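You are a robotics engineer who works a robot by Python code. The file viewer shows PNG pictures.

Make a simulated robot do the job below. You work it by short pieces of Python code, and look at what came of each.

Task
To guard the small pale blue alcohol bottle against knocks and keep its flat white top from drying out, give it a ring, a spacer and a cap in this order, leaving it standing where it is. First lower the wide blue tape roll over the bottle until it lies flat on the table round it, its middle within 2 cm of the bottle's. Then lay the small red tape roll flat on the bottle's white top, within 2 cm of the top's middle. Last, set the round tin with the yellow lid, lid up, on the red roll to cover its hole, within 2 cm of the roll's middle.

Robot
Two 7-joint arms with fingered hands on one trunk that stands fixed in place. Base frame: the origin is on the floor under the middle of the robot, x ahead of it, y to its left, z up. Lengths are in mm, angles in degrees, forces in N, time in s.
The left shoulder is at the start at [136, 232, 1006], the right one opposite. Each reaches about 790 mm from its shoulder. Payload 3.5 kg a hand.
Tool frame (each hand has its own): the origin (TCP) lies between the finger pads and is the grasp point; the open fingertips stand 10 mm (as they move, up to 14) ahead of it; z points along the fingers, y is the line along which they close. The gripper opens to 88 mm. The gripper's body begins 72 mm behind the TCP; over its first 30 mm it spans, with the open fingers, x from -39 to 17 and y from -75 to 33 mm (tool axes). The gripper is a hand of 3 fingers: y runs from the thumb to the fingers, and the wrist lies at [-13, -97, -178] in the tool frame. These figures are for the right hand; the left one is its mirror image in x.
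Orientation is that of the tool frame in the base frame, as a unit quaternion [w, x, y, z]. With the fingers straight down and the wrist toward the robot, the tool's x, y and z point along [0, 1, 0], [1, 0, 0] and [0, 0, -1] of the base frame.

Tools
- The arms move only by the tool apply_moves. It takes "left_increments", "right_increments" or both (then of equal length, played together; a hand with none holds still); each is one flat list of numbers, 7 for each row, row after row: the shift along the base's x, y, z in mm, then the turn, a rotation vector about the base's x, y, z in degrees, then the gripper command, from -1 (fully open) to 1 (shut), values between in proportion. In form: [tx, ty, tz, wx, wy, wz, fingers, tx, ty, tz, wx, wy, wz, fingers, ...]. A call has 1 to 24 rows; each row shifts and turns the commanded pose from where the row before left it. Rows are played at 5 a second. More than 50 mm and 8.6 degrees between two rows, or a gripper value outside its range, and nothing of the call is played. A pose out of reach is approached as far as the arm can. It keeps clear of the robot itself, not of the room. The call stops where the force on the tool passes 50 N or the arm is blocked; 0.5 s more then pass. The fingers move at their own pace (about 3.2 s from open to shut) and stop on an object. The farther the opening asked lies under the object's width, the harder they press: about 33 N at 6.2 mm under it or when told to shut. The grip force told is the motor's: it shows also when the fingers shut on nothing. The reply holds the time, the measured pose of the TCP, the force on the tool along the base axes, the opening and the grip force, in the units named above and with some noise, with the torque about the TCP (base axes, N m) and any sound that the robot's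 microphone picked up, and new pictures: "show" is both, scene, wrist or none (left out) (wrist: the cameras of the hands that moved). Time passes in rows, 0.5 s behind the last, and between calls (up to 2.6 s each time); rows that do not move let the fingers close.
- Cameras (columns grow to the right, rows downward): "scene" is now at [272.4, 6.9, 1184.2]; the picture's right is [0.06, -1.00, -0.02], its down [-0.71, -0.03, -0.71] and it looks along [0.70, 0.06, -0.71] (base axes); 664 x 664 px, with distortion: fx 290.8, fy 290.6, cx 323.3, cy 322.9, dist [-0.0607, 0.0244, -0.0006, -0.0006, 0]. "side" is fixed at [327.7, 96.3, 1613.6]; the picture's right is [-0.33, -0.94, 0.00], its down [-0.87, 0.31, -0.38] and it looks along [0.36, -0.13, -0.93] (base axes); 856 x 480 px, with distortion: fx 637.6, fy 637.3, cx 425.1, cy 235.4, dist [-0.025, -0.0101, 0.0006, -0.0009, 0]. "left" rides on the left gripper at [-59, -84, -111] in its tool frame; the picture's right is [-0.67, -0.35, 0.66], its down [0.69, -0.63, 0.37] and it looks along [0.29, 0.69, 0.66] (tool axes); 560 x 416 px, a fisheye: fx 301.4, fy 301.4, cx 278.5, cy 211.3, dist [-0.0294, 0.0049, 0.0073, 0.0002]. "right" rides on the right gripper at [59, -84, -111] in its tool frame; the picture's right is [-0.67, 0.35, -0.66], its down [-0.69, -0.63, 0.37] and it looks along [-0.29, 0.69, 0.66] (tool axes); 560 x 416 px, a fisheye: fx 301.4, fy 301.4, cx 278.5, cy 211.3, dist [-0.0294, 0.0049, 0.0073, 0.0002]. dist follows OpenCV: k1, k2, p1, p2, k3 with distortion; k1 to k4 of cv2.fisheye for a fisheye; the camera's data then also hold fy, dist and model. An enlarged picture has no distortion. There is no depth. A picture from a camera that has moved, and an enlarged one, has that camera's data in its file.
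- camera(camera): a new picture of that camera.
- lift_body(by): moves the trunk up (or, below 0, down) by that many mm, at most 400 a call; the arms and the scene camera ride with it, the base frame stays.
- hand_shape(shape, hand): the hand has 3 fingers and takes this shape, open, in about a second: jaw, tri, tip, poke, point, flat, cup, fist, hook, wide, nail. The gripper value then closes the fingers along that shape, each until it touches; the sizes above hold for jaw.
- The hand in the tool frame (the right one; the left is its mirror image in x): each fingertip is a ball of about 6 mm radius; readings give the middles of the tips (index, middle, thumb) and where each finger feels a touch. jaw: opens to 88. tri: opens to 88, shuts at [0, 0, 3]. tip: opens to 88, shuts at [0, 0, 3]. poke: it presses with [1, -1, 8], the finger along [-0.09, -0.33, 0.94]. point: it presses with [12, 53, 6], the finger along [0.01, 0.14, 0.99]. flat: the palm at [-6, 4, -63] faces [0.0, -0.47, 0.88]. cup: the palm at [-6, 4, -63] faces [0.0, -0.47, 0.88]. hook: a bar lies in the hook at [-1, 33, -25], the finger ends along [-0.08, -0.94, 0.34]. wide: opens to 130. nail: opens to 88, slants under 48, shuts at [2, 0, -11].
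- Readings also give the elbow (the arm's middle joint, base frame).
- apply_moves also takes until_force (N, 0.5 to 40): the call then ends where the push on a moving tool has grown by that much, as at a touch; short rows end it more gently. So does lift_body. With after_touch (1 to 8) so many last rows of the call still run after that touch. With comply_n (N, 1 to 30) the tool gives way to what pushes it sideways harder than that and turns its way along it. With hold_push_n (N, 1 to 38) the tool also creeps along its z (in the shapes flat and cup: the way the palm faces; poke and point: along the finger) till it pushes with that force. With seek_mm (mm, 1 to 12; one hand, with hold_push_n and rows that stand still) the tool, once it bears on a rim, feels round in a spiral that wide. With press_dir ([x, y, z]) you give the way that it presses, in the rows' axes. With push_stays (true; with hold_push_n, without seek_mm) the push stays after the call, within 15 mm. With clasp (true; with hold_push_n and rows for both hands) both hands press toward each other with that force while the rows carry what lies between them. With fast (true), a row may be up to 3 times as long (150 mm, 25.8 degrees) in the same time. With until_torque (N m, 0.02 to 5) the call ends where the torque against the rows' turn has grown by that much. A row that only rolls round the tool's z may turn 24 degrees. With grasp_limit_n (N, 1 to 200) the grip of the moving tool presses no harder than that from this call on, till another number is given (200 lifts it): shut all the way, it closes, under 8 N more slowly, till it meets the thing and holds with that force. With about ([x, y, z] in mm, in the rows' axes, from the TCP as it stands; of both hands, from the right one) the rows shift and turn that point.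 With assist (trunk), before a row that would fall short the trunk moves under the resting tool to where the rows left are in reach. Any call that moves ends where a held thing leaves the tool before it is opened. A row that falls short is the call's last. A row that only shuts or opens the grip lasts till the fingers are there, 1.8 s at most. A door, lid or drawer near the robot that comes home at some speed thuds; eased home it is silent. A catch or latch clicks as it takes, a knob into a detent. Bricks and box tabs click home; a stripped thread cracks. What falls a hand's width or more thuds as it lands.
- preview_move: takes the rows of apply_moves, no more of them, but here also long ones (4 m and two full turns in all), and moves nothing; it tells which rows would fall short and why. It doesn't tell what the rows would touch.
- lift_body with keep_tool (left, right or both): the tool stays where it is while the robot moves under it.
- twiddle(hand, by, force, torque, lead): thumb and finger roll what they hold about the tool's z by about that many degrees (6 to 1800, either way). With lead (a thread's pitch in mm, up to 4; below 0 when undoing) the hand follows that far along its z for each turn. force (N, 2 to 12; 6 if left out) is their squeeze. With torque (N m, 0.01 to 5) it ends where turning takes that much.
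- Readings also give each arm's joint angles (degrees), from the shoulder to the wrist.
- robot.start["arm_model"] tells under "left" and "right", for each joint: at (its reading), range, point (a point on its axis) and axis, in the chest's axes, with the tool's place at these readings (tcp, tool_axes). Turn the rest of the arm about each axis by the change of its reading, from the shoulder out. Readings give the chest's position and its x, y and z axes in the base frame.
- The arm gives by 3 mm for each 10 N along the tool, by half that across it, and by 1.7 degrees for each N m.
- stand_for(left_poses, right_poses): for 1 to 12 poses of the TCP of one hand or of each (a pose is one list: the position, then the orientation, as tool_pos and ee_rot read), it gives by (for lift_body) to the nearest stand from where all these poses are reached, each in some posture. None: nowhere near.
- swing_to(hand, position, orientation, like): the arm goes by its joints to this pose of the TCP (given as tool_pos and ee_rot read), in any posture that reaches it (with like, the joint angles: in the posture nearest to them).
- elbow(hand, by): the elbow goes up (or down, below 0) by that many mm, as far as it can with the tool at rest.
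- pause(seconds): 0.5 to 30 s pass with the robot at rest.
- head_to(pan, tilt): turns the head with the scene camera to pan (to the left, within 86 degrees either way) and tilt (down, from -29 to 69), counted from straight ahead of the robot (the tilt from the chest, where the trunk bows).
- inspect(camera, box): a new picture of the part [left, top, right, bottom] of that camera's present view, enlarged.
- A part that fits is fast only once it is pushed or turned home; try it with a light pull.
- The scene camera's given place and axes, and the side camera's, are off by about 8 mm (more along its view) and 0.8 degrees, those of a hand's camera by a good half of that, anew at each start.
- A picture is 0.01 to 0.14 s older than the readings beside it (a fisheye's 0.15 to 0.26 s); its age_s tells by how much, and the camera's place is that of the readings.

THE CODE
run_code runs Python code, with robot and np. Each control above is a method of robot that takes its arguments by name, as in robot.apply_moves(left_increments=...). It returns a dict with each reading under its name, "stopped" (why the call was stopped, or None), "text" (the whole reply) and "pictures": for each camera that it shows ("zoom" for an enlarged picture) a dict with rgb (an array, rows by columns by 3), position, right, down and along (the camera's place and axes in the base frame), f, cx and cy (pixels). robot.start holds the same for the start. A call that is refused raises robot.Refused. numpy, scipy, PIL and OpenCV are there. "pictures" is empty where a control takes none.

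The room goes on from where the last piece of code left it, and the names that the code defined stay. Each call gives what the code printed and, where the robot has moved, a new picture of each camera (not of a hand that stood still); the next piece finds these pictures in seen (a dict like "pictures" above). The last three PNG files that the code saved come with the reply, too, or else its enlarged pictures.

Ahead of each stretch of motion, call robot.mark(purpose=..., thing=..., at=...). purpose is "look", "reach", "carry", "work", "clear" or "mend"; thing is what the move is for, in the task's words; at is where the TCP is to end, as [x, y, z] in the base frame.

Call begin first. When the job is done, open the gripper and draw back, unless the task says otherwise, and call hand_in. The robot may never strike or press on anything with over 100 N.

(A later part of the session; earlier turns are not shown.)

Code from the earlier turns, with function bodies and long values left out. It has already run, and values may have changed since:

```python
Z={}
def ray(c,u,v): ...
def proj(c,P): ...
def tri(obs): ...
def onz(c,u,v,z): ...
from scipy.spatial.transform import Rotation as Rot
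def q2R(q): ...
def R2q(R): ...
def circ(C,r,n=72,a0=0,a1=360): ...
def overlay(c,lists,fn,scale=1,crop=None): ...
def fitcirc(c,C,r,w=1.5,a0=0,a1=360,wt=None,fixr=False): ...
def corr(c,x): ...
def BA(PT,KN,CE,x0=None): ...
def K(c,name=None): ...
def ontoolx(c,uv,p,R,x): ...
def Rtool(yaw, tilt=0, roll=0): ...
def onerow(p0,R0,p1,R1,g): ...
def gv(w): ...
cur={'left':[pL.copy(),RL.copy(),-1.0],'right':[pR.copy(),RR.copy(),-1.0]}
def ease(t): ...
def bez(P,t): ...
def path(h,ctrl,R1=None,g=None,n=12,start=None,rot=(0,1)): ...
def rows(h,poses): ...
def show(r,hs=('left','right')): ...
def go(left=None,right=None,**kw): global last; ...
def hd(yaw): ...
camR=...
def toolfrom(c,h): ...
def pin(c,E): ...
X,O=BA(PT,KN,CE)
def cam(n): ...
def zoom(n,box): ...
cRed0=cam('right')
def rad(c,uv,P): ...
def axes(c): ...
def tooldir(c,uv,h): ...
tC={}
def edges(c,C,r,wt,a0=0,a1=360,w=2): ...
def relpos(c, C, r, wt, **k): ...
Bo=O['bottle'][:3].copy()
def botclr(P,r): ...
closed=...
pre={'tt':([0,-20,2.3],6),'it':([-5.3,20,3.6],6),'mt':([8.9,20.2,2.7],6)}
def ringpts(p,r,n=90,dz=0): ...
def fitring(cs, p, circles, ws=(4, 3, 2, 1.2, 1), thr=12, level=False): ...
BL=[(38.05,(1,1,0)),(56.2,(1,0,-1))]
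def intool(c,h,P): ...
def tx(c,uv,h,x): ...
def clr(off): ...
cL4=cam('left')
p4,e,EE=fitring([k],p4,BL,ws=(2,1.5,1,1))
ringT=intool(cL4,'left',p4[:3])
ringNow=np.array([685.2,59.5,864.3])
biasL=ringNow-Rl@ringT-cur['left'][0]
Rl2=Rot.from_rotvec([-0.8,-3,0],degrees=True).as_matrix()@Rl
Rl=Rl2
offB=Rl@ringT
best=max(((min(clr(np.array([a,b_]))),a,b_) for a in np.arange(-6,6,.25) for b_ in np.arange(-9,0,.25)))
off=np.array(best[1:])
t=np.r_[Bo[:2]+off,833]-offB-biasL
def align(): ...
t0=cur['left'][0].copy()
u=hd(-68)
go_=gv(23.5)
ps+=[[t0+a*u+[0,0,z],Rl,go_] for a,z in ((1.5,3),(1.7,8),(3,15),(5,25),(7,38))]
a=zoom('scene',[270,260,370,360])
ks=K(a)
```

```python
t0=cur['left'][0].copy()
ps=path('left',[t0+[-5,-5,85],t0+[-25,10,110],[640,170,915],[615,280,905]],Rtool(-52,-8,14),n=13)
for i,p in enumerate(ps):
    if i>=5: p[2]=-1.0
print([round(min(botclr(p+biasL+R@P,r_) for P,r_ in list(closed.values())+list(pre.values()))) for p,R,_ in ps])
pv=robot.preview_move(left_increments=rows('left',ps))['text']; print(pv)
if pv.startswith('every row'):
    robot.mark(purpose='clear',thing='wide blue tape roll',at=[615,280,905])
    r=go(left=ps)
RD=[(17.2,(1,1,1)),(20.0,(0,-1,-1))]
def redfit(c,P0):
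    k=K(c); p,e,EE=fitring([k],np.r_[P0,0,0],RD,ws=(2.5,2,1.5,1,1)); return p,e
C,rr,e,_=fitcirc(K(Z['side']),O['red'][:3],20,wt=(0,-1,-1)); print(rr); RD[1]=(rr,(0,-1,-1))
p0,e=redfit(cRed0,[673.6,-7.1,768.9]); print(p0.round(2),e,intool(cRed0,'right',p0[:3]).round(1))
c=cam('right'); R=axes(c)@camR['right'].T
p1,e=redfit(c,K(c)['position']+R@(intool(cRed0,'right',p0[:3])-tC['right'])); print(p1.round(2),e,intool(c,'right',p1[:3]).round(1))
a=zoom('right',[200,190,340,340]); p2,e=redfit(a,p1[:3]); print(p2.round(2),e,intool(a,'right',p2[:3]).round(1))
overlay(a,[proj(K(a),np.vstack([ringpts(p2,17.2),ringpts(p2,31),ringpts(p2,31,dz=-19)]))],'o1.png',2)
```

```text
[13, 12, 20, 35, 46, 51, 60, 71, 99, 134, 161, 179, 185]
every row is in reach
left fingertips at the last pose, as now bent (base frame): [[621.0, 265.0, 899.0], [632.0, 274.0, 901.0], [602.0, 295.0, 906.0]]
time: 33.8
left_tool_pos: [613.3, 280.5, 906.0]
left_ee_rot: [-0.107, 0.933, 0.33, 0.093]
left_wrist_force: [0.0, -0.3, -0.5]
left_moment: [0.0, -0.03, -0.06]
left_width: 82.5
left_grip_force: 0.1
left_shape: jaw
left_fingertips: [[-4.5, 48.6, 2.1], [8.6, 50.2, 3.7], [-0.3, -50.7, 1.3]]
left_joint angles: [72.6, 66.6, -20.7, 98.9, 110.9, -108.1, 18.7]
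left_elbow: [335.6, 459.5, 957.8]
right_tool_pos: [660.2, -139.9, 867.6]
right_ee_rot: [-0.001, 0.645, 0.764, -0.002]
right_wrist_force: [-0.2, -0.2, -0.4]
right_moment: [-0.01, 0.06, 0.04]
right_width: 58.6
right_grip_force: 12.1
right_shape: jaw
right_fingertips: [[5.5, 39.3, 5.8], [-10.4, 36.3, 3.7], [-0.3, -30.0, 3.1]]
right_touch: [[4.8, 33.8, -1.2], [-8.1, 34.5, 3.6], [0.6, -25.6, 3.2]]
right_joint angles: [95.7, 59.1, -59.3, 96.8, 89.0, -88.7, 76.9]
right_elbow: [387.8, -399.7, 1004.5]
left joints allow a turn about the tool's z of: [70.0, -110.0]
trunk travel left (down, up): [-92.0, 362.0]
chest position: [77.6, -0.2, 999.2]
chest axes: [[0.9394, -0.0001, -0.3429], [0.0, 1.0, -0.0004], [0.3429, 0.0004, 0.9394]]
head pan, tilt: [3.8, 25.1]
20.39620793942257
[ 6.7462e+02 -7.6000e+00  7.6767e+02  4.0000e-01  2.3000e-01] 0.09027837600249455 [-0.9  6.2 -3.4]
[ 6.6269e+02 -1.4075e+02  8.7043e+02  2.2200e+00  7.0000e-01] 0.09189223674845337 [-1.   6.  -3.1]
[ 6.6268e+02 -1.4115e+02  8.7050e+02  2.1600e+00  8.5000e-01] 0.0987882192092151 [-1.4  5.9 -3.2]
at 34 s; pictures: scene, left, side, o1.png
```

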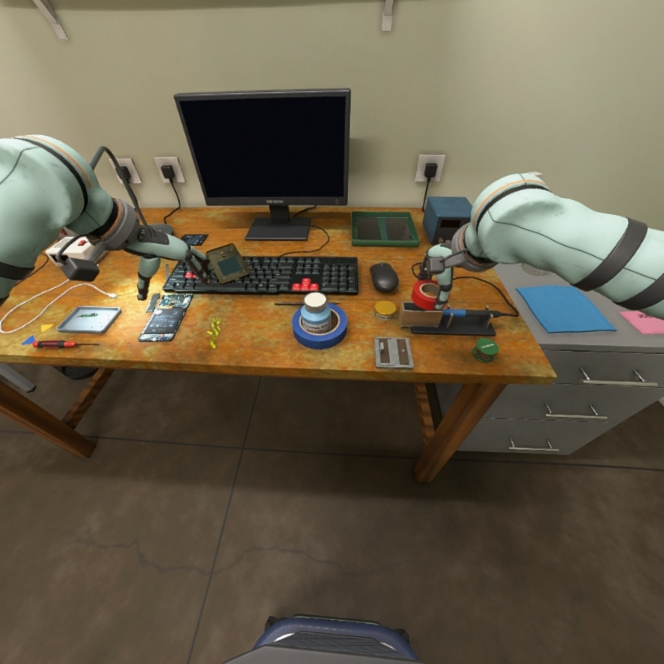

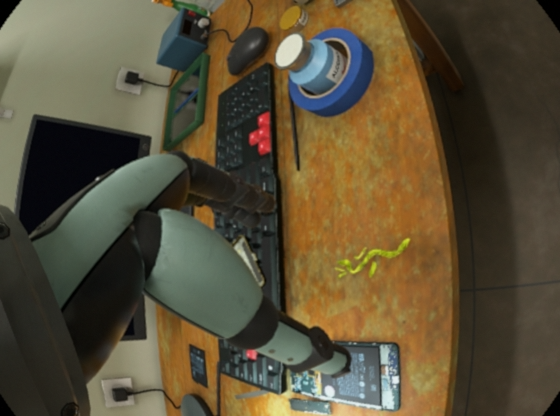

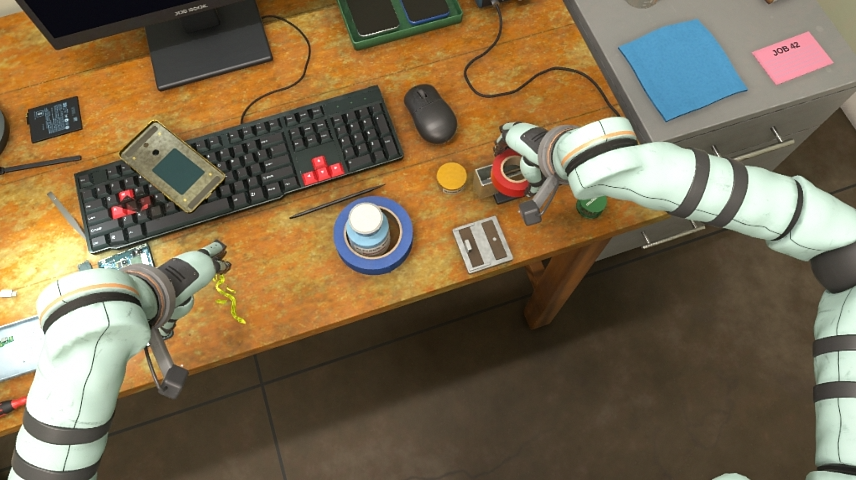

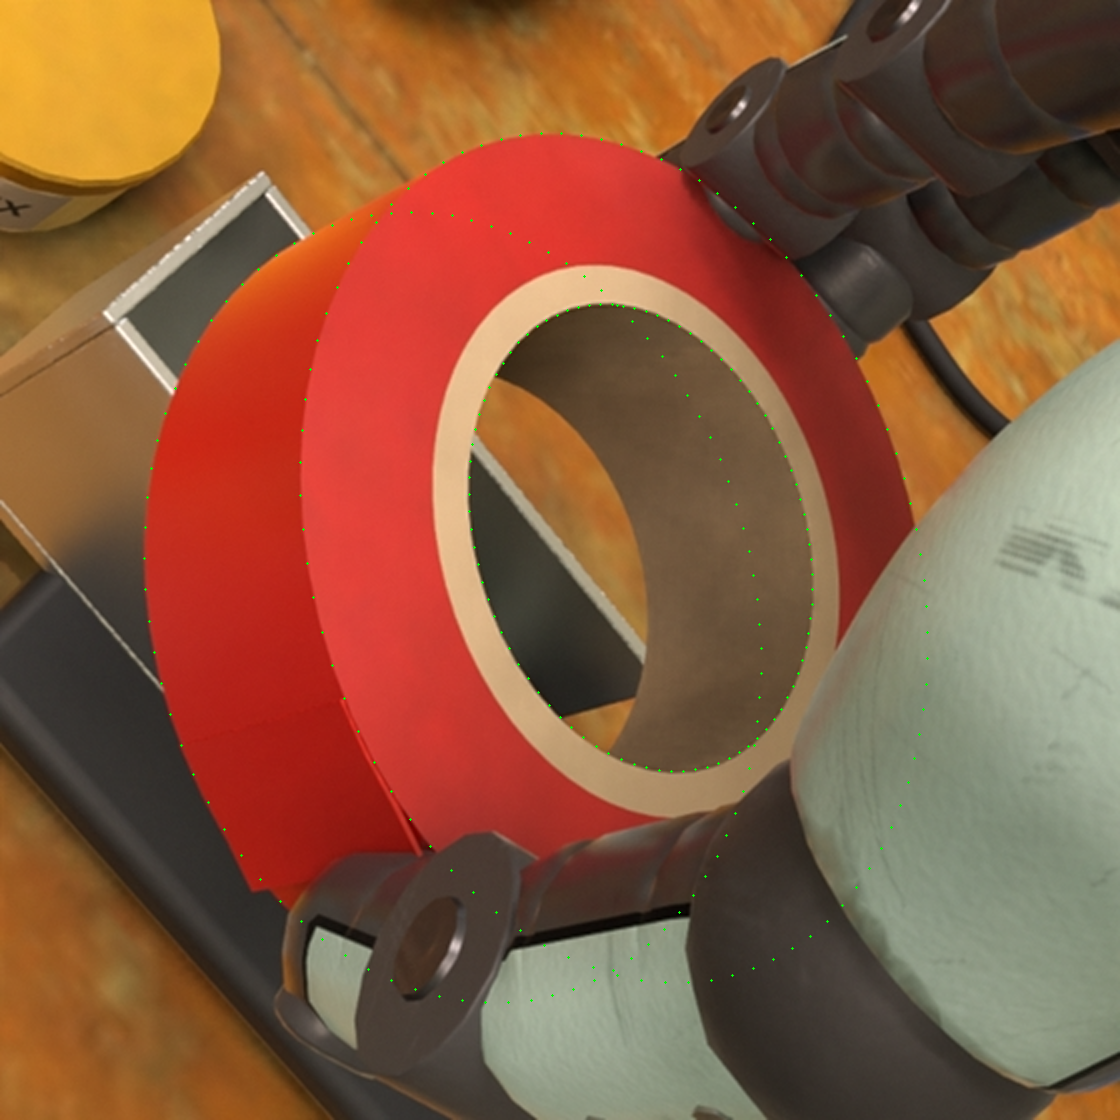

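```python
Rr=Rot.from_rotvec([-1.7,-0.5,0],degrees=True).as_matrix()@Rtool(10)
tr=np.array([674.8,63.2,842.6])
robot.mark(purpose='carry',thing='small red tape roll',at=[674,63,844])
r=go(right=path('right',[tr+[-3,-30,30],tr+[0,0,28],tr+[0,0,10]],Rr,n=10))
def redcheck(z):
    a=zoom('scene',[280,255,360,335]); ks=K(a)
    b=zoom('left',[250,15,350,115]); kl=K(b)
    c=zoom('right',[190,180,340,340]); kr=K(c)
    R=axes(c)@camR['right'].T
    p,e=redfit(c,kr['position']+R@(np.array([-1.2,6,-3.2])-tC['right'])); print('R red',p.round(2),e)
    for cc,k,fn in ((a,ks,'o1.png'),(b,kl,'o2.png'),(c,kr,'o3.png')):
        overlay(cc,[proj(k,np.vstack([circ([*Bo[:2],z],31),circ([*Bo[:2],z],17.2),circ([*Bo[:2],z-19],31)])),proj(k,np.vstack([circ([*Bo[:2],803],29),circ([*Bo[:2],829],23),circ([679.9,57.8,774.5],56.2)]))],fn,1.5)
    print('R blue',fitring([K(cam('right'))],[679.9,57.8,774.5,0,0],BL,ws=(3,2,1.5,1),level=True)[:2])
redcheck(859.6)
```

```text
time: 36.8
left_tool_pos: [613.3, 281.0, 905.9]
left_ee_rot: [-0.105, 0.934, 0.33, 0.093]
left_wrist_force: [-0.5, -0.2, -0.3]
left_moment: [-0.03, -0.04, -0.03]
left_width: 82.5
left_grip_force: 0.0
left_shape: jaw
left_fingertips: [[-4.5, 48.6, 2.1], [8.6, 50.2, 3.7], [-0.3, -50.7, 1.3]]
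left_joint angles: [72.3, 66.5, -20.7, 98.9, 110.6, -107.9, 18.6]
left_elbow: [333.5, 460.5, 953.1]
right_tool_pos: [672.7, 62.9, 855.7]
right_ee_rot: [0.013, 0.644, 0.765, -0.007]
right_wrist_force: [-0.2, 0.1, 0.6]
right_moment: [0.0, 0.0, 0.0]
right_width: 57.7
right_grip_force: 11.8
right_shape: jaw
right_fingertips: [[5.5, 39.3, 5.8], [-10.4, 36.3, 3.7], [0.6, -29.5, 2.0]]
right_touch: [[5.3, 33.9, -0.9], [-7.8, 33.6, 4.3], [0.4, -25.6, 2.1]]
right_joint angles: [108.2, 24.9, -67.3, 69.6, 82.4, -91.9, 86.4]
right_elbow: [433.0, -214.9, 1008.8]
right joints allow a turn about the tool's z of: [50.0, -80.0]
trunk travel left (down, up): [-92.0, 362.0]
chest position: [77.9, 1.9, 1000.5]
chest axes: [[0.9401, -0.0004, -0.3409], [0.0, 1.0, -0.0013], [0.3409, 0.0012, 0.9401]]
head pan, tilt: [3.8, 25.1]
R red [6.7811e+02 6.2950e+01 8.5812e+02 7.5000e-01 3.0000e-02] 0.09254180540048296
R blue (array([ 6.79037271e+02,  5.66181579e+01,  7.73255087e+02,  2.79774321e-05,
       -3.02878035e-06]), 0.09162966536090167)
at 37 s; pictures: scene, right, side, o1.png, o2.png, o3.png
```

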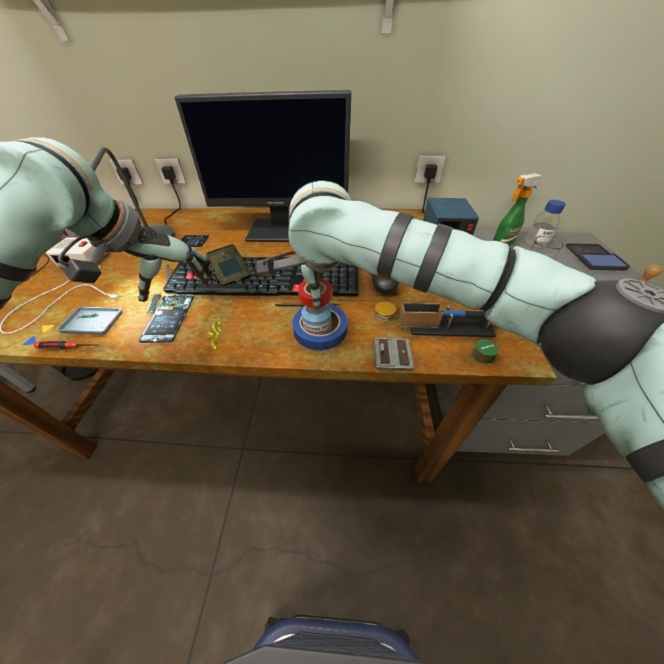

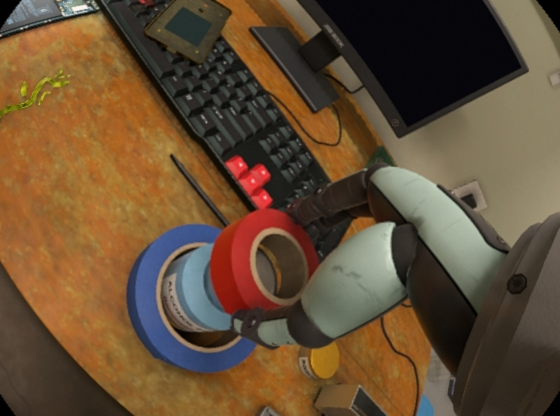

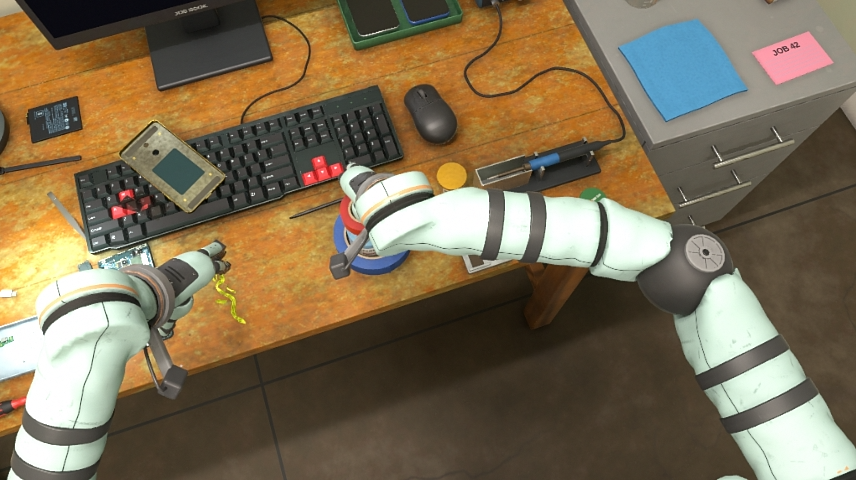

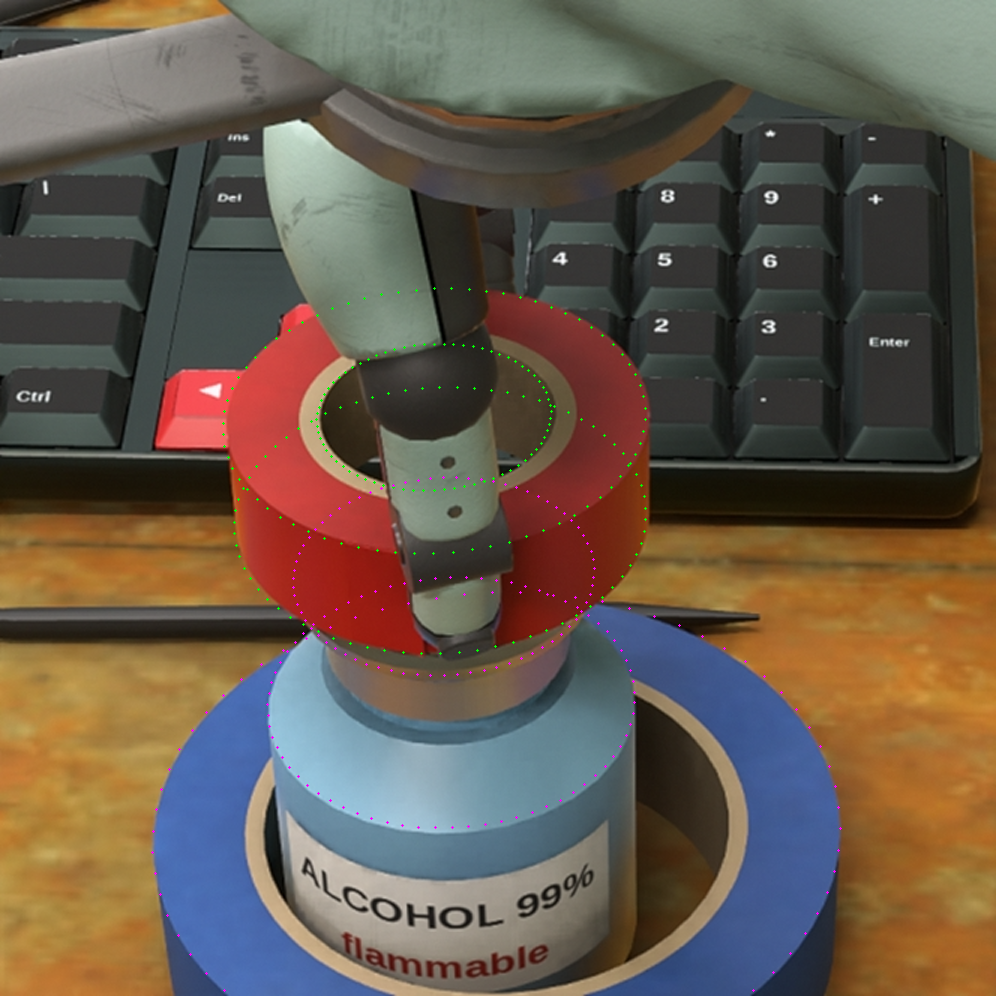

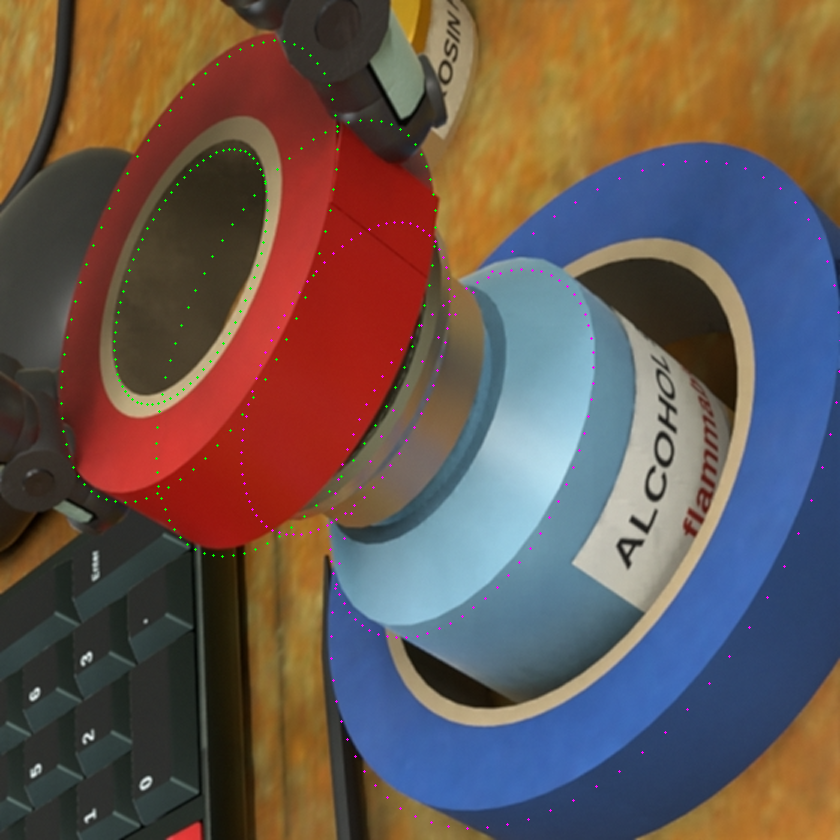

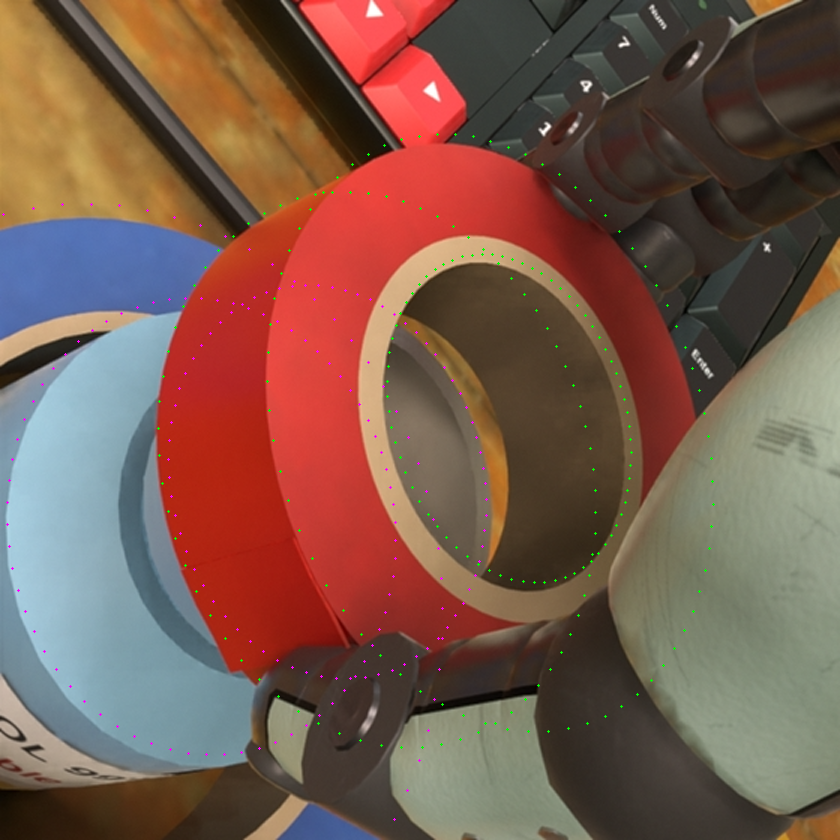

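```python
t0=cur['right'][0].copy()
r=go(right=[[t0+[-0.4,0.2,-z],Rr,1.0] for z in (2.5,5.5,8,9.5,10.5,11.2)],until_force=2.5)
redcheck(849.6)
```

```text
time: 38.3
left_tool_pos: [613.1, 280.8, 905.9]
left_ee_rot: [-0.105, 0.934, 0.33, 0.093]
left_wrist_force: [-0.2, -0.5, 0.7]
left_moment: [-0.04, -0.01, 0.03]
left_width: 82.5
left_grip_force: 0.0
left_shape: jaw
left_fingertips: [[-4.5, 48.6, 2.1], [8.6, 50.2, 3.7], [-0.3, -50.7, 1.3]]
left_joint angles: [72.3, 66.5, -20.7, 98.9, 110.6, -107.9, 18.6]
left_elbow: [333.5, 460.5, 953.1]
right_tool_pos: [674.4, 61.9, 845.4]
right_ee_rot: [0.013, 0.644, 0.765, -0.007]
right_wrist_force: [-0.3, -0.3, 1.1]
right_moment: [0.0, -0.02, 0.01]
right_width: 57.7
right_grip_force: 12.2
right_shape: jaw
right_fingertips: [[5.5, 39.3, 5.8], [-10.4, 36.3, 3.7], [0.6, -29.5, 2.0]]
right_touch: [[4.6, 33.6, -0.8], [-7.8, 34.1, 3.7], [0.6, -26.0, 2.1]]
right_joint angles: [107.2, 24.7, -67.7, 69.8, 81.1, -91.0, 86.5]
right_elbow: [438.3, -216.3, 1002.4]
right joints allow a turn about the tool's z of: [50.0, -80.0]
trunk travel left (down, up): [-92.0, 362.0]
chest position: [77.8, 1.9, 1000.5]
chest axes: [[0.9402, -0.0004, -0.3407], [0.0, 1.0, -0.0013], [0.3407, 0.0012, 0.9402]]
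head pan, tilt: [3.8, 25.1]
R red [6.7746e+02 6.2780e+01 8.4700e+02 6.5000e-01 1.6000e-01] 0.09591189982831771
R blue (array([ 6.79295389e+02,  5.77579274e+01,  7.71907833e+02,  1.19284834e-06,
       -3.68945007e-05]), 0.09774938223565499)
at 38 s; pictures: scene, right, side, o1.png, o2.png, o3.png
```

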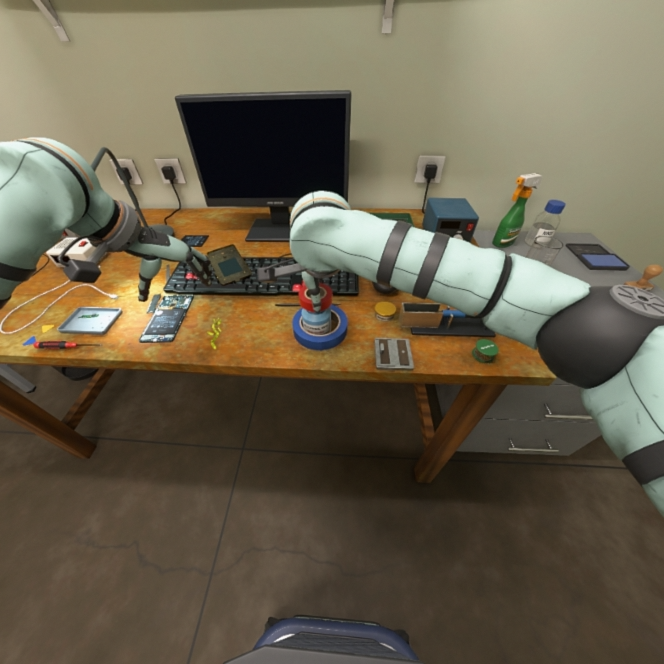

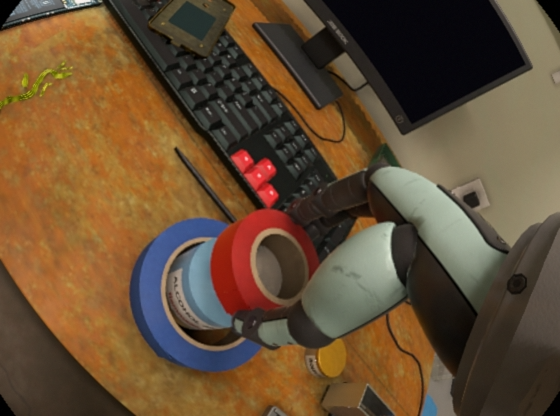

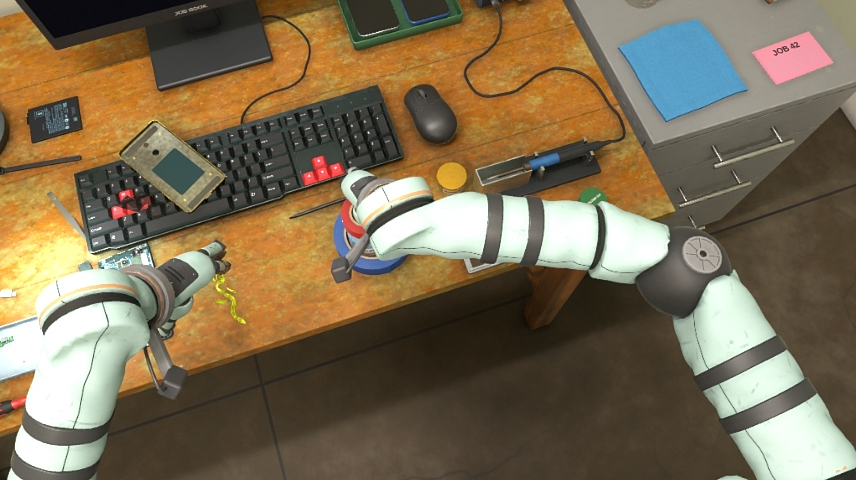

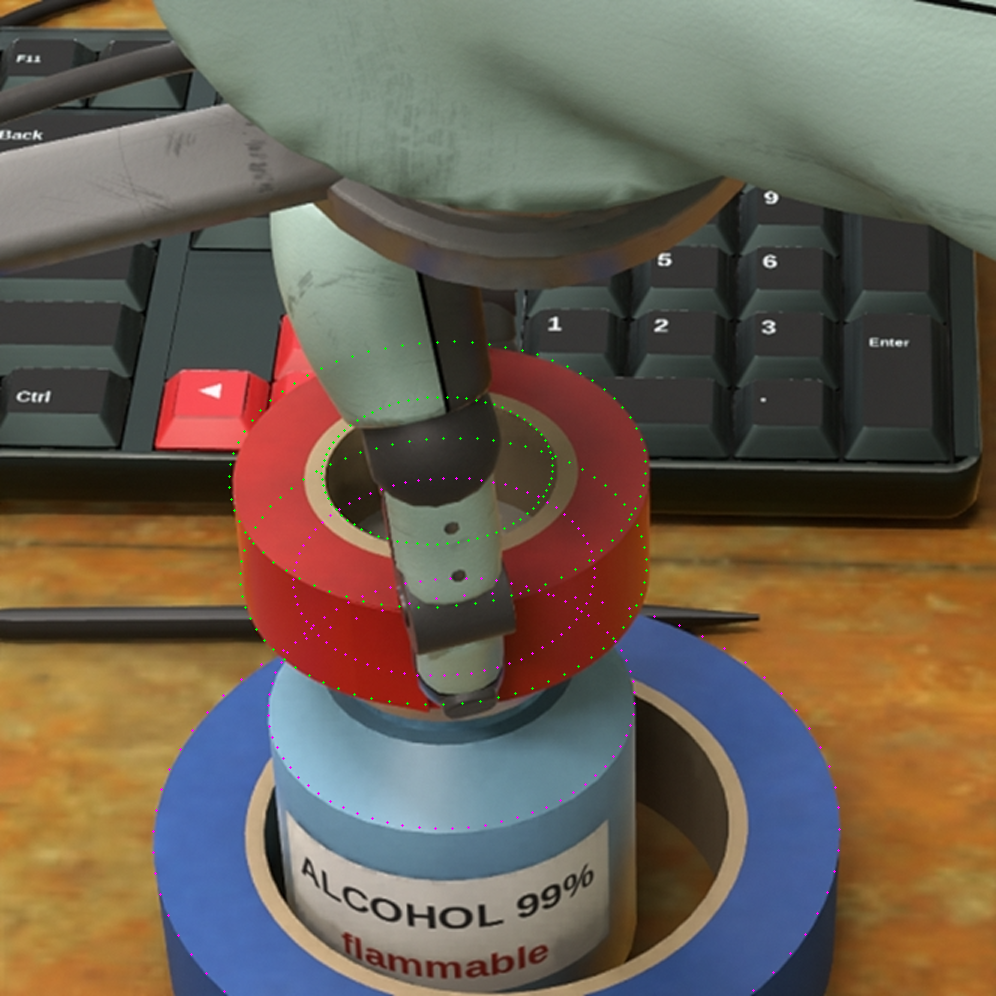

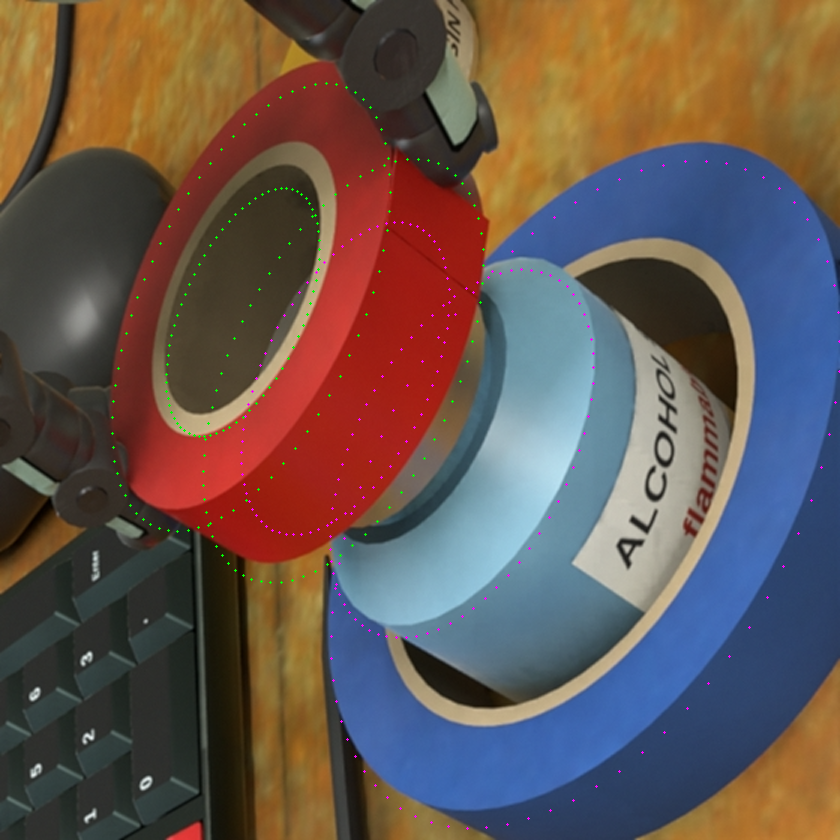

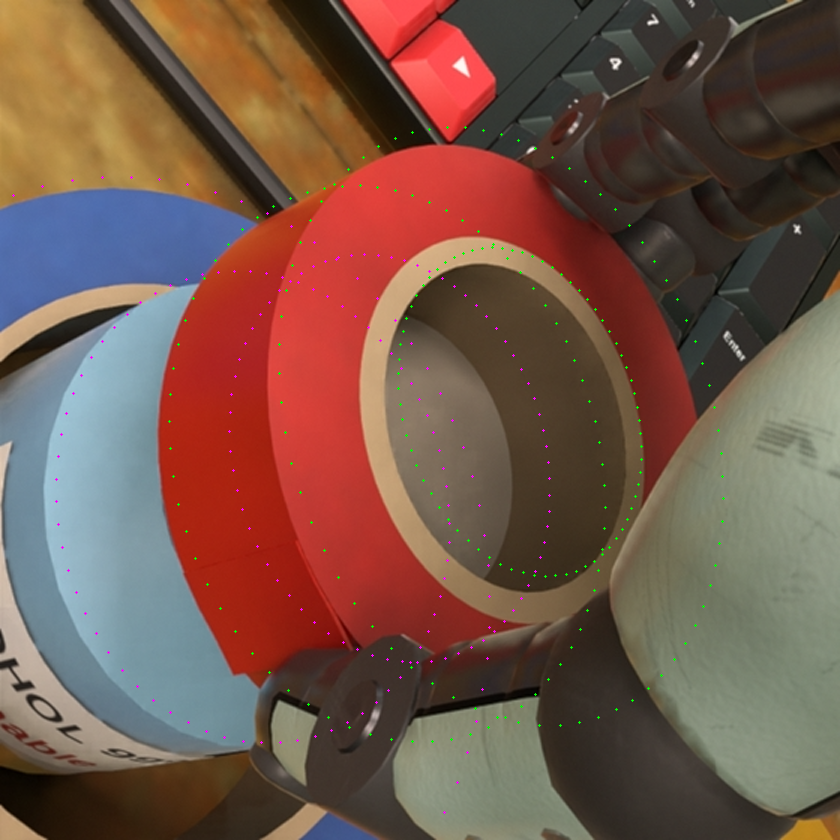

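```python
robot.mark(purpose='clear',thing='small red tape roll',at=[677,63,880])
t0=cur['right'][0].copy(); u=hd(10); g1=gv(79)
ps=[[t0+a*u+[0,0,z],Rr,g1] for a,z in ((0,0),(1,0),(2.5,0.5),(3.5,4),(3.5,13),(3.5,26),(4,37))]
r=go(right=ps)
a=zoom('scene',[280,255,360,335]); print(redfit(a,[678,63.7,849.6]))
cT=cam('right'); print(fitcirc(K(cT),O['tin'][:3],22.4,w=3,wt=(-1,-1,1))[:3])
```

```text
time: 40.9
left_tool_pos: [613.1, 280.8, 905.8]
left_ee_rot: [-0.105, 0.934, 0.33, 0.093]
left_wrist_force: [0.1, 0.5, 0.6]
left_moment: [0.01, -0.01, -0.01]
left_width: 82.5
left_grip_force: 0.1
left_shape: jaw
left_fingertips: [[-4.5, 48.6, 2.1], [8.6, 50.2, 3.7], [-0.3, -50.7, 1.3]]
left_joint angles: [72.3, 66.5, -20.7, 98.9, 110.6, -107.9, 18.6]
left_elbow: [333.5, 460.5, 953.1]
right_tool_pos: [676.9, 62.2, 880.9]
right_ee_rot: [0.013, 0.644, 0.765, -0.009]
right_wrist_force: [0.6, 0.2, -0.1]
right_moment: [0.01, -0.01, 0.0]
right_width: 79.9
right_grip_force: 0.0
right_shape: jaw
right_fingertips: [[5.0, 45.8, 2.8], [-10.0, 44.9, 2.5], [-0.4, -47.4, 1.7]]
right_joint angles: [110.5, 24.6, -65.6, 67.2, 84.9, -94.0, 84.7]
right_elbow: [437.1, -212.5, 1021.2]
right joints allow a turn about the tool's z of: [50.0, -70.0]
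trunk travel left (down, up): [-92.0, 362.0]
chest position: [77.7, 1.9, 1000.5]
chest axes: [[0.9401, -0.0004, -0.3408], [0.0, 1.0, -0.0013], [0.3408, 0.0012, 0.9401]]
head pan, tilt: [3.8, 25.1]
(array([6.76172490e+02, 6.27023680e+01, 8.49602272e+02, 2.22673184e-01,
       2.25834325e-02]), 0.09622745564391799)
(array([731.67530667, -77.12596524, 768.07947429]), np.float64(22.510115650596696), 0.2607479701612547)
at 41 s; pictures: scene, right, side, 095_zoom.png
```

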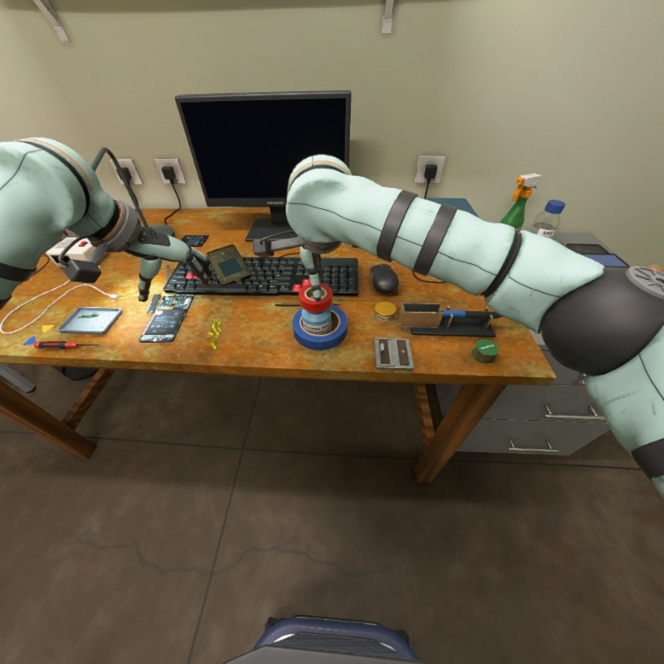

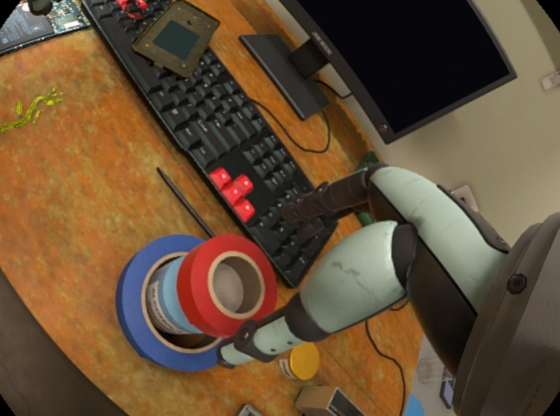

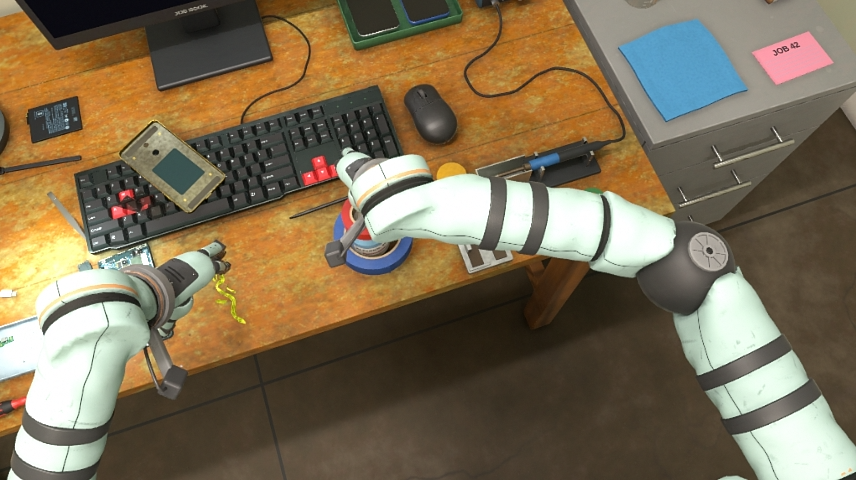

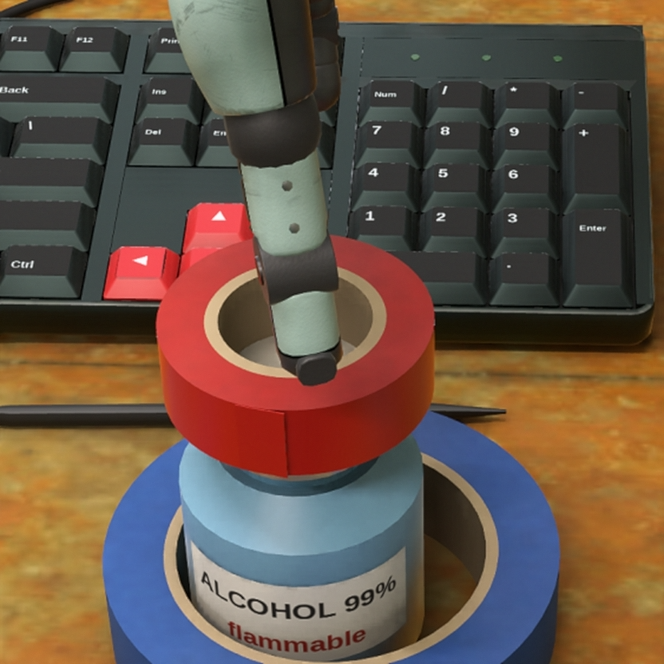

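```python
robot.mark(purpose='reach',thing='round tin with the yellow lid',at=[729,-78,763])
t0=cur['right'][0].copy(); Rr=Rtool(10); tt=np.array([729.7,-77.8,761.])
ps=path('right',[t0+[15,-60,8],tt+[-3,0,125],tt+[0,0,80],tt+[0,0,28]],Rr,gv(62),n=11)
print(np.array([p[0] for p in ps]).round())
r=go(right=ps)
if not r['stopped']:
    r=go(right=[[tt+[0,0,z],Rr,gv(62)] for z in (24,19,14,9,4,1,0)],until_force=4)
if not r['stopped']:
    r=go(right=[[tt,Rr,1.0]],grasp_limit_n=9)
a=zoom('right',[190,180,340,340])
```

```text
[[680.  58. 879.]
 [684.  42. 881.]
 [692.  18. 882.]
 [702. -10. 880.]
 [712. -37. 874.]
 [720. -58. 861.]
 [726. -70. 844.]
 [729. -76. 825.]
 [729. -78. 807.]
 [730. -78. 794.]
 [730. -78. 789.]]
time: 43.5
left_tool_pos: [613.1, 280.7, 905.9]
left_ee_rot: [-0.105, 0.934, 0.33, 0.093]
left_wrist_force: [-0.2, 0.7, 1.2]
left_moment: [-0.03, 0.02, -0.02]
left_width: 82.5
left_grip_force: 0.1
left_shape: jaw
left_fingertips: [[-4.5, 48.6, 2.1], [8.6, 50.2, 3.7], [-0.3, -50.7, 1.3]]
left_joint angles: [72.5, 66.7, -20.7, 99.0, 110.8, -108.0, 18.7]
left_elbow: [333.5, 461.0, 955.6]
right_tool_pos: [729.8, -79.5, 790.8]
right_ee_rot: [0.0, 0.642, 0.767, -0.003]
right_wrist_force: [0.7, 1.0, -1.5]
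right_moment: [-0.02, -0.02, -0.02]
right_width: 64.1
right_grip_force: 0.2
right_shape: jaw
right_fingertips: [[4.5, 36.7, 4.2], [-9.3, 36.5, 3.1], [-0.1, -36.4, 3.6]]
right_joint angles: [95.4, 39.5, -63.5, 70.4, 77.6, -76.9, 66.5]
right_elbow: [427.1, -308.4, 966.7]
right joints allow a turn about the tool's z of: [70.0, -60.0]
trunk travel left (down, up): [-92.0, 362.0]
chest position: [78.0, 0.8, 999.2]
chest axes: [[0.9395, -0.0003, -0.3426], [0.0, 1.0, -0.0008], [0.3426, 0.0008, 0.9395]]
head pan, tilt: [3.8, 25.1]
time: 45.2
left_tool_pos: [613.1, 280.6, 905.9]
left_ee_rot: [-0.105, 0.934, 0.33, 0.093]
left_wrist_force: [-0.8, 0.2, 0.3]
left_moment: [-0.01, 0.0, 0.01]
left_width: 82.5
left_grip_force: 0.0
left_shape: jaw
left_fingertips: [[-4.5, 48.6, 2.1], [8.6, 50.2, 3.7], [-0.3, -50.7, 1.3]]
left_joint angles: [72.5, 66.7, -20.7, 98.9, 110.8, -108.0, 18.7]
left_elbow: [333.5, 461.0, 955.6]
right_tool_pos: [728.8, -79.2, 764.8]
right_ee_rot: [0.0, 0.642, 0.767, -0.003]
right_wrist_force: [-0.2, 0.6, 0.2]
right_moment: [0.03, 0.02, -0.01]
right_width: 64.1
right_grip_force: 0.0
right_shape: jaw
right_fingertips: [[4.5, 36.7, 4.2], [-9.3, 36.5, 3.1], [-0.1, -36.4, 3.6]]
right_joint angles: [92.8, 38.6, -64.1, 69.9, 74.4, -74.0, 66.3]
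right_elbow: [424.7, -308.0, 949.5]
right joints allow a turn about the tool's z of: [70.0, -60.0]
trunk travel left (down, up): [-92.0, 362.0]
chest position: [77.9, 0.8, 999.2]
chest axes: [[0.9395, -0.0003, -0.3426], [0.0, 1.0, -0.0008], [0.3426, 0.0007, 0.9395]]
head pan, tilt: [3.8, 25.1]
time: 47.1
left_tool_pos: [613.1, 280.6, 905.9]
left_ee_rot: [-0.105, 0.934, 0.33, 0.093]
left_wrist_force: [0.4, -0.2, -0.7]
left_mean force: [-0.07, 0.14, -0.01]
left_moment: [0.0, 0.0, -0.03]
left_width: 82.5
left_grip_force: 0.1
left_shape: jaw
left_fingertips: [[-4.5, 48.6, 2.1], [8.6, 50.2, 3.7], [-0.3, -50.7, 1.3]]
left_joint angles: [72.5, 66.7, -20.7, 98.9, 110.8, -108.0, 18.7]
left_elbow: [333.5, 461.0, 955.6]
right_tool_pos: [728.9, -79.1, 765.0]
right_ee_rot: [0.0, 0.642, 0.767, -0.003]
right_wrist_force: [-0.4, -0.5, 0.4]
right_mean force: [0.02, 0.18, 0.01]
right_moment: [0.01, 0.0, -0.02]
right_width: 35.9
right_grip_force: 6.2
right_shape: jaw
right_fingertips: [[5.2, 24.1, 3.8], [-9.6, 22.4, 4.3], [-0.3, -27.2, 3.1]]
right_touch: [[3.7, 20.1, 4.4], [-8.0, 19.0, 4.0], [-0.2, -23.4, 1.8]]
right_joint angles: [92.8, 38.6, -64.1, 69.9, 74.4, -74.0, 66.3]
right_elbow: [424.7, -308.0, 949.5]
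right joints allow a turn about the tool's z of: [70.0, -60.0]
trunk travel left (down, up): [-92.0, 362.0]
chest position: [77.9, 0.8, 999.2]
chest axes: [[0.9395, -0.0003, -0.3426], [0.0, 1.0, -0.0008], [0.3426, 0.0007, 0.9395]]
head pan, tilt: [3.8, 25.1]
at 47 s; pictures: scene, right, side, 101_zoom.png
```

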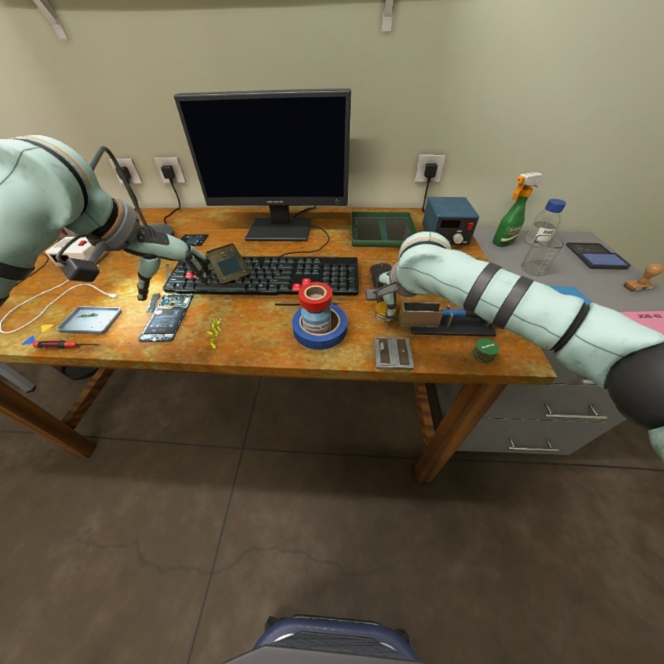

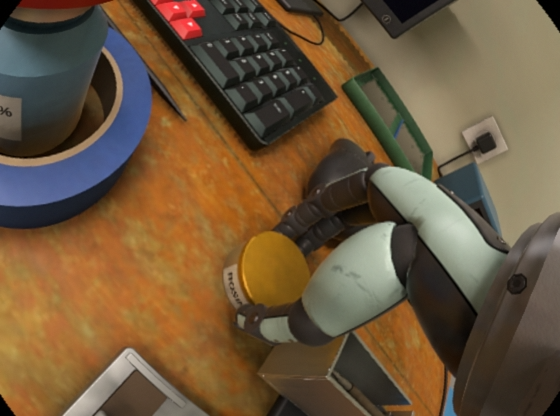

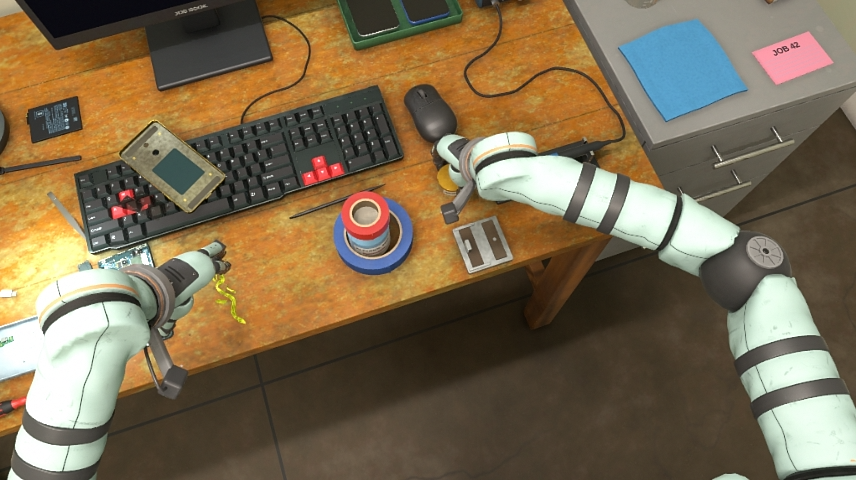

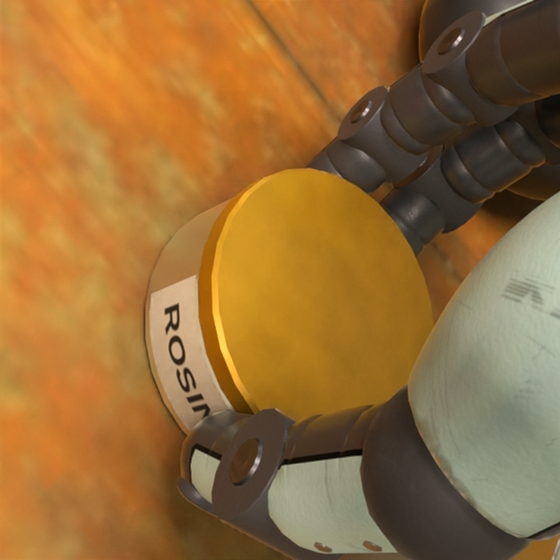

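```python
def tinfit(c,P0):
    C,rr,e,E=fitcirc(K(c),P0,22.4,w=2.5,wt=(-1,-1,0),a0=-40,a1=190); return C,rr,e
print('tin R',tinfit(a,[729,-79,768]))
cT=cam('right'); print('blue R',fitring([K(cT)],[679.9,57.8,774.5,0,0],BL,ws=(3,2,1.5,1),level=True)[:2])
sd=zoom('side',[320,150,490,290]); print('tin side',fitcirc(K(sd),O['tin'][:3]+[-1.5,0,0],22.4,w=2.5,a0=60,a1=190,fixr=True)[:3],'red side',fitcirc(K(sd),[676.2,62.7,849.6],17.2,wt=(1,1,1))[:3])
sc=zoom('scene',[280,255,360,335]); print('red scene',fitcirc(K(sc),[676.2,62.7,849.6],17.2,wt=(1,1,1))[:3])
tp=tt+[676.3-728,62.7+79,99.4]
robot.mark(purpose='carry',thing='round tin with the yellow lid',at=[677,63,864])
ps=path('right',[tt+[0,0,125],tt+[-3,12,140],tp+[5,-15,45],tp+[0,0,11]],n=14)
print(np.array([np.r_[np.hypot(*(p[0]-tp)[:2]),(p[0]-tp)[2]] for p in ps]).round().tolist())
r=go(right=ps)
def tincheck(z):
    a=zoom('scene',[280,245,360,325]); ks=K(a)
    b=zoom('left',[235,5,335,105]); kl=K(b)
    c=zoom('right',[190,190,340,350]); kr=K(c)
    print('R tin',tinfit(c,[676.5,62.7,z-1.5]))
    for cc,k,fn in ((a,ks,'o1.png'),(b,kl,'o2.png'),(c,kr,'o3.png')):
        overlay(cc,[proj(k,np.vstack([circ([676.3,62.7,z],22.4),circ([676.3,62.7,z-18],21.5)])),proj(k,np.vstack([circ([676.3,62.7,849.6],31),circ([676.3,62.7,849.6],20.4)]))],fn,1.5)
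tincheck(878.6)
```

```text
tin R (array([727.75333247, -78.62099736, 768.        ]), np.float64(22.179751037568046), 0.06241928815273745)
blue R (array([ 6.79058539e+02,  5.79179160e+01,  7.74584588e+02,  3.47979591e-05,
       -7.33374053e-06]), 0.09511807766691405)
tin side (array([727.55475058, -79.08602439, 768.07947429]), np.float64(22.4), 0.052346603773685274) red side (array([676.63023238,  62.84992997, 849.6       ]), np.float64(17.300658127093495), 0.0044919854029359385)
red scene (array([676.13831685,  62.68646434, 849.6       ]), np.float64(17.281388819530736), 0.012228208151462638)
[[151.0, -92.0], [151.0, -74.0], [149.0, -49.0], [145.0, -23.0], [137.0, -1.0], [123.0, 16.0], [103.0, 27.0], [79.0, 33.0], [54.0, 33.0], [31.0, 30.0], [15.0, 24.0], [5.0, 18.0], [1.0, 13.0], [0.0, 11.0]]
time: 50.2
left_tool_pos: [613.2, 280.8, 905.8]
left_ee_rot: [-0.105, 0.934, 0.33, 0.093]
left_wrist_force: [0.9, -0.1, 0.1]
left_moment: [0.04, 0.03, 0.03]
left_width: 82.5
left_grip_force: 0.1
left_shape: jaw
left_fingertips: [[-4.5, 48.6, 2.1], [8.6, 50.2, 3.7], [-0.3, -50.7, 1.3]]
left_joint angles: [72.4, 66.5, -20.7, 98.9, 110.6, -107.9, 18.6]
left_elbow: [335.1, 457.9, 956.0]
right_tool_pos: [676.3, 62.3, 873.4]
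right_ee_rot: [0.0, 0.642, 0.767, -0.003]
right_wrist_force: [-1.3, -0.7, 0.7]
right_moment: [0.03, 0.0, 0.02]
right_width: 35.9
right_grip_force: 6.6
right_shape: jaw
right_fingertips: [[5.2, 24.1, 3.8], [-9.6, 22.4, 4.3], [-0.3, -27.2, 3.1]]
right_touch: [[4.0, 20.0, 2.9], [-8.7, 19.2, 3.6], [0.3, -22.4, 1.7]]
right_joint angles: [109.4, 25.0, -65.3, 68.0, 84.6, -92.6, 84.6]
right_elbow: [437.5, -215.6, 1018.4]
right joints allow a turn about the tool's z of: [50.0, -80.0]
trunk travel left (down, up): [-92.0, 362.0]
chest position: [76.4, 1.2, 1000.4]
chest axes: [[0.94, -0.0004, -0.3412], [0.0, 1.0, -0.0014], [0.3412, 0.0013, 0.94]]
head pan, tilt: [3.8, 25.1]
R tin (array([676.23318732,  62.81238787, 877.1       ]), np.float64(22.324158977832035), 0.05237242474279746)
at 50 s; pictures: scene, right, side, o1.png, o2.png, o3.png
```

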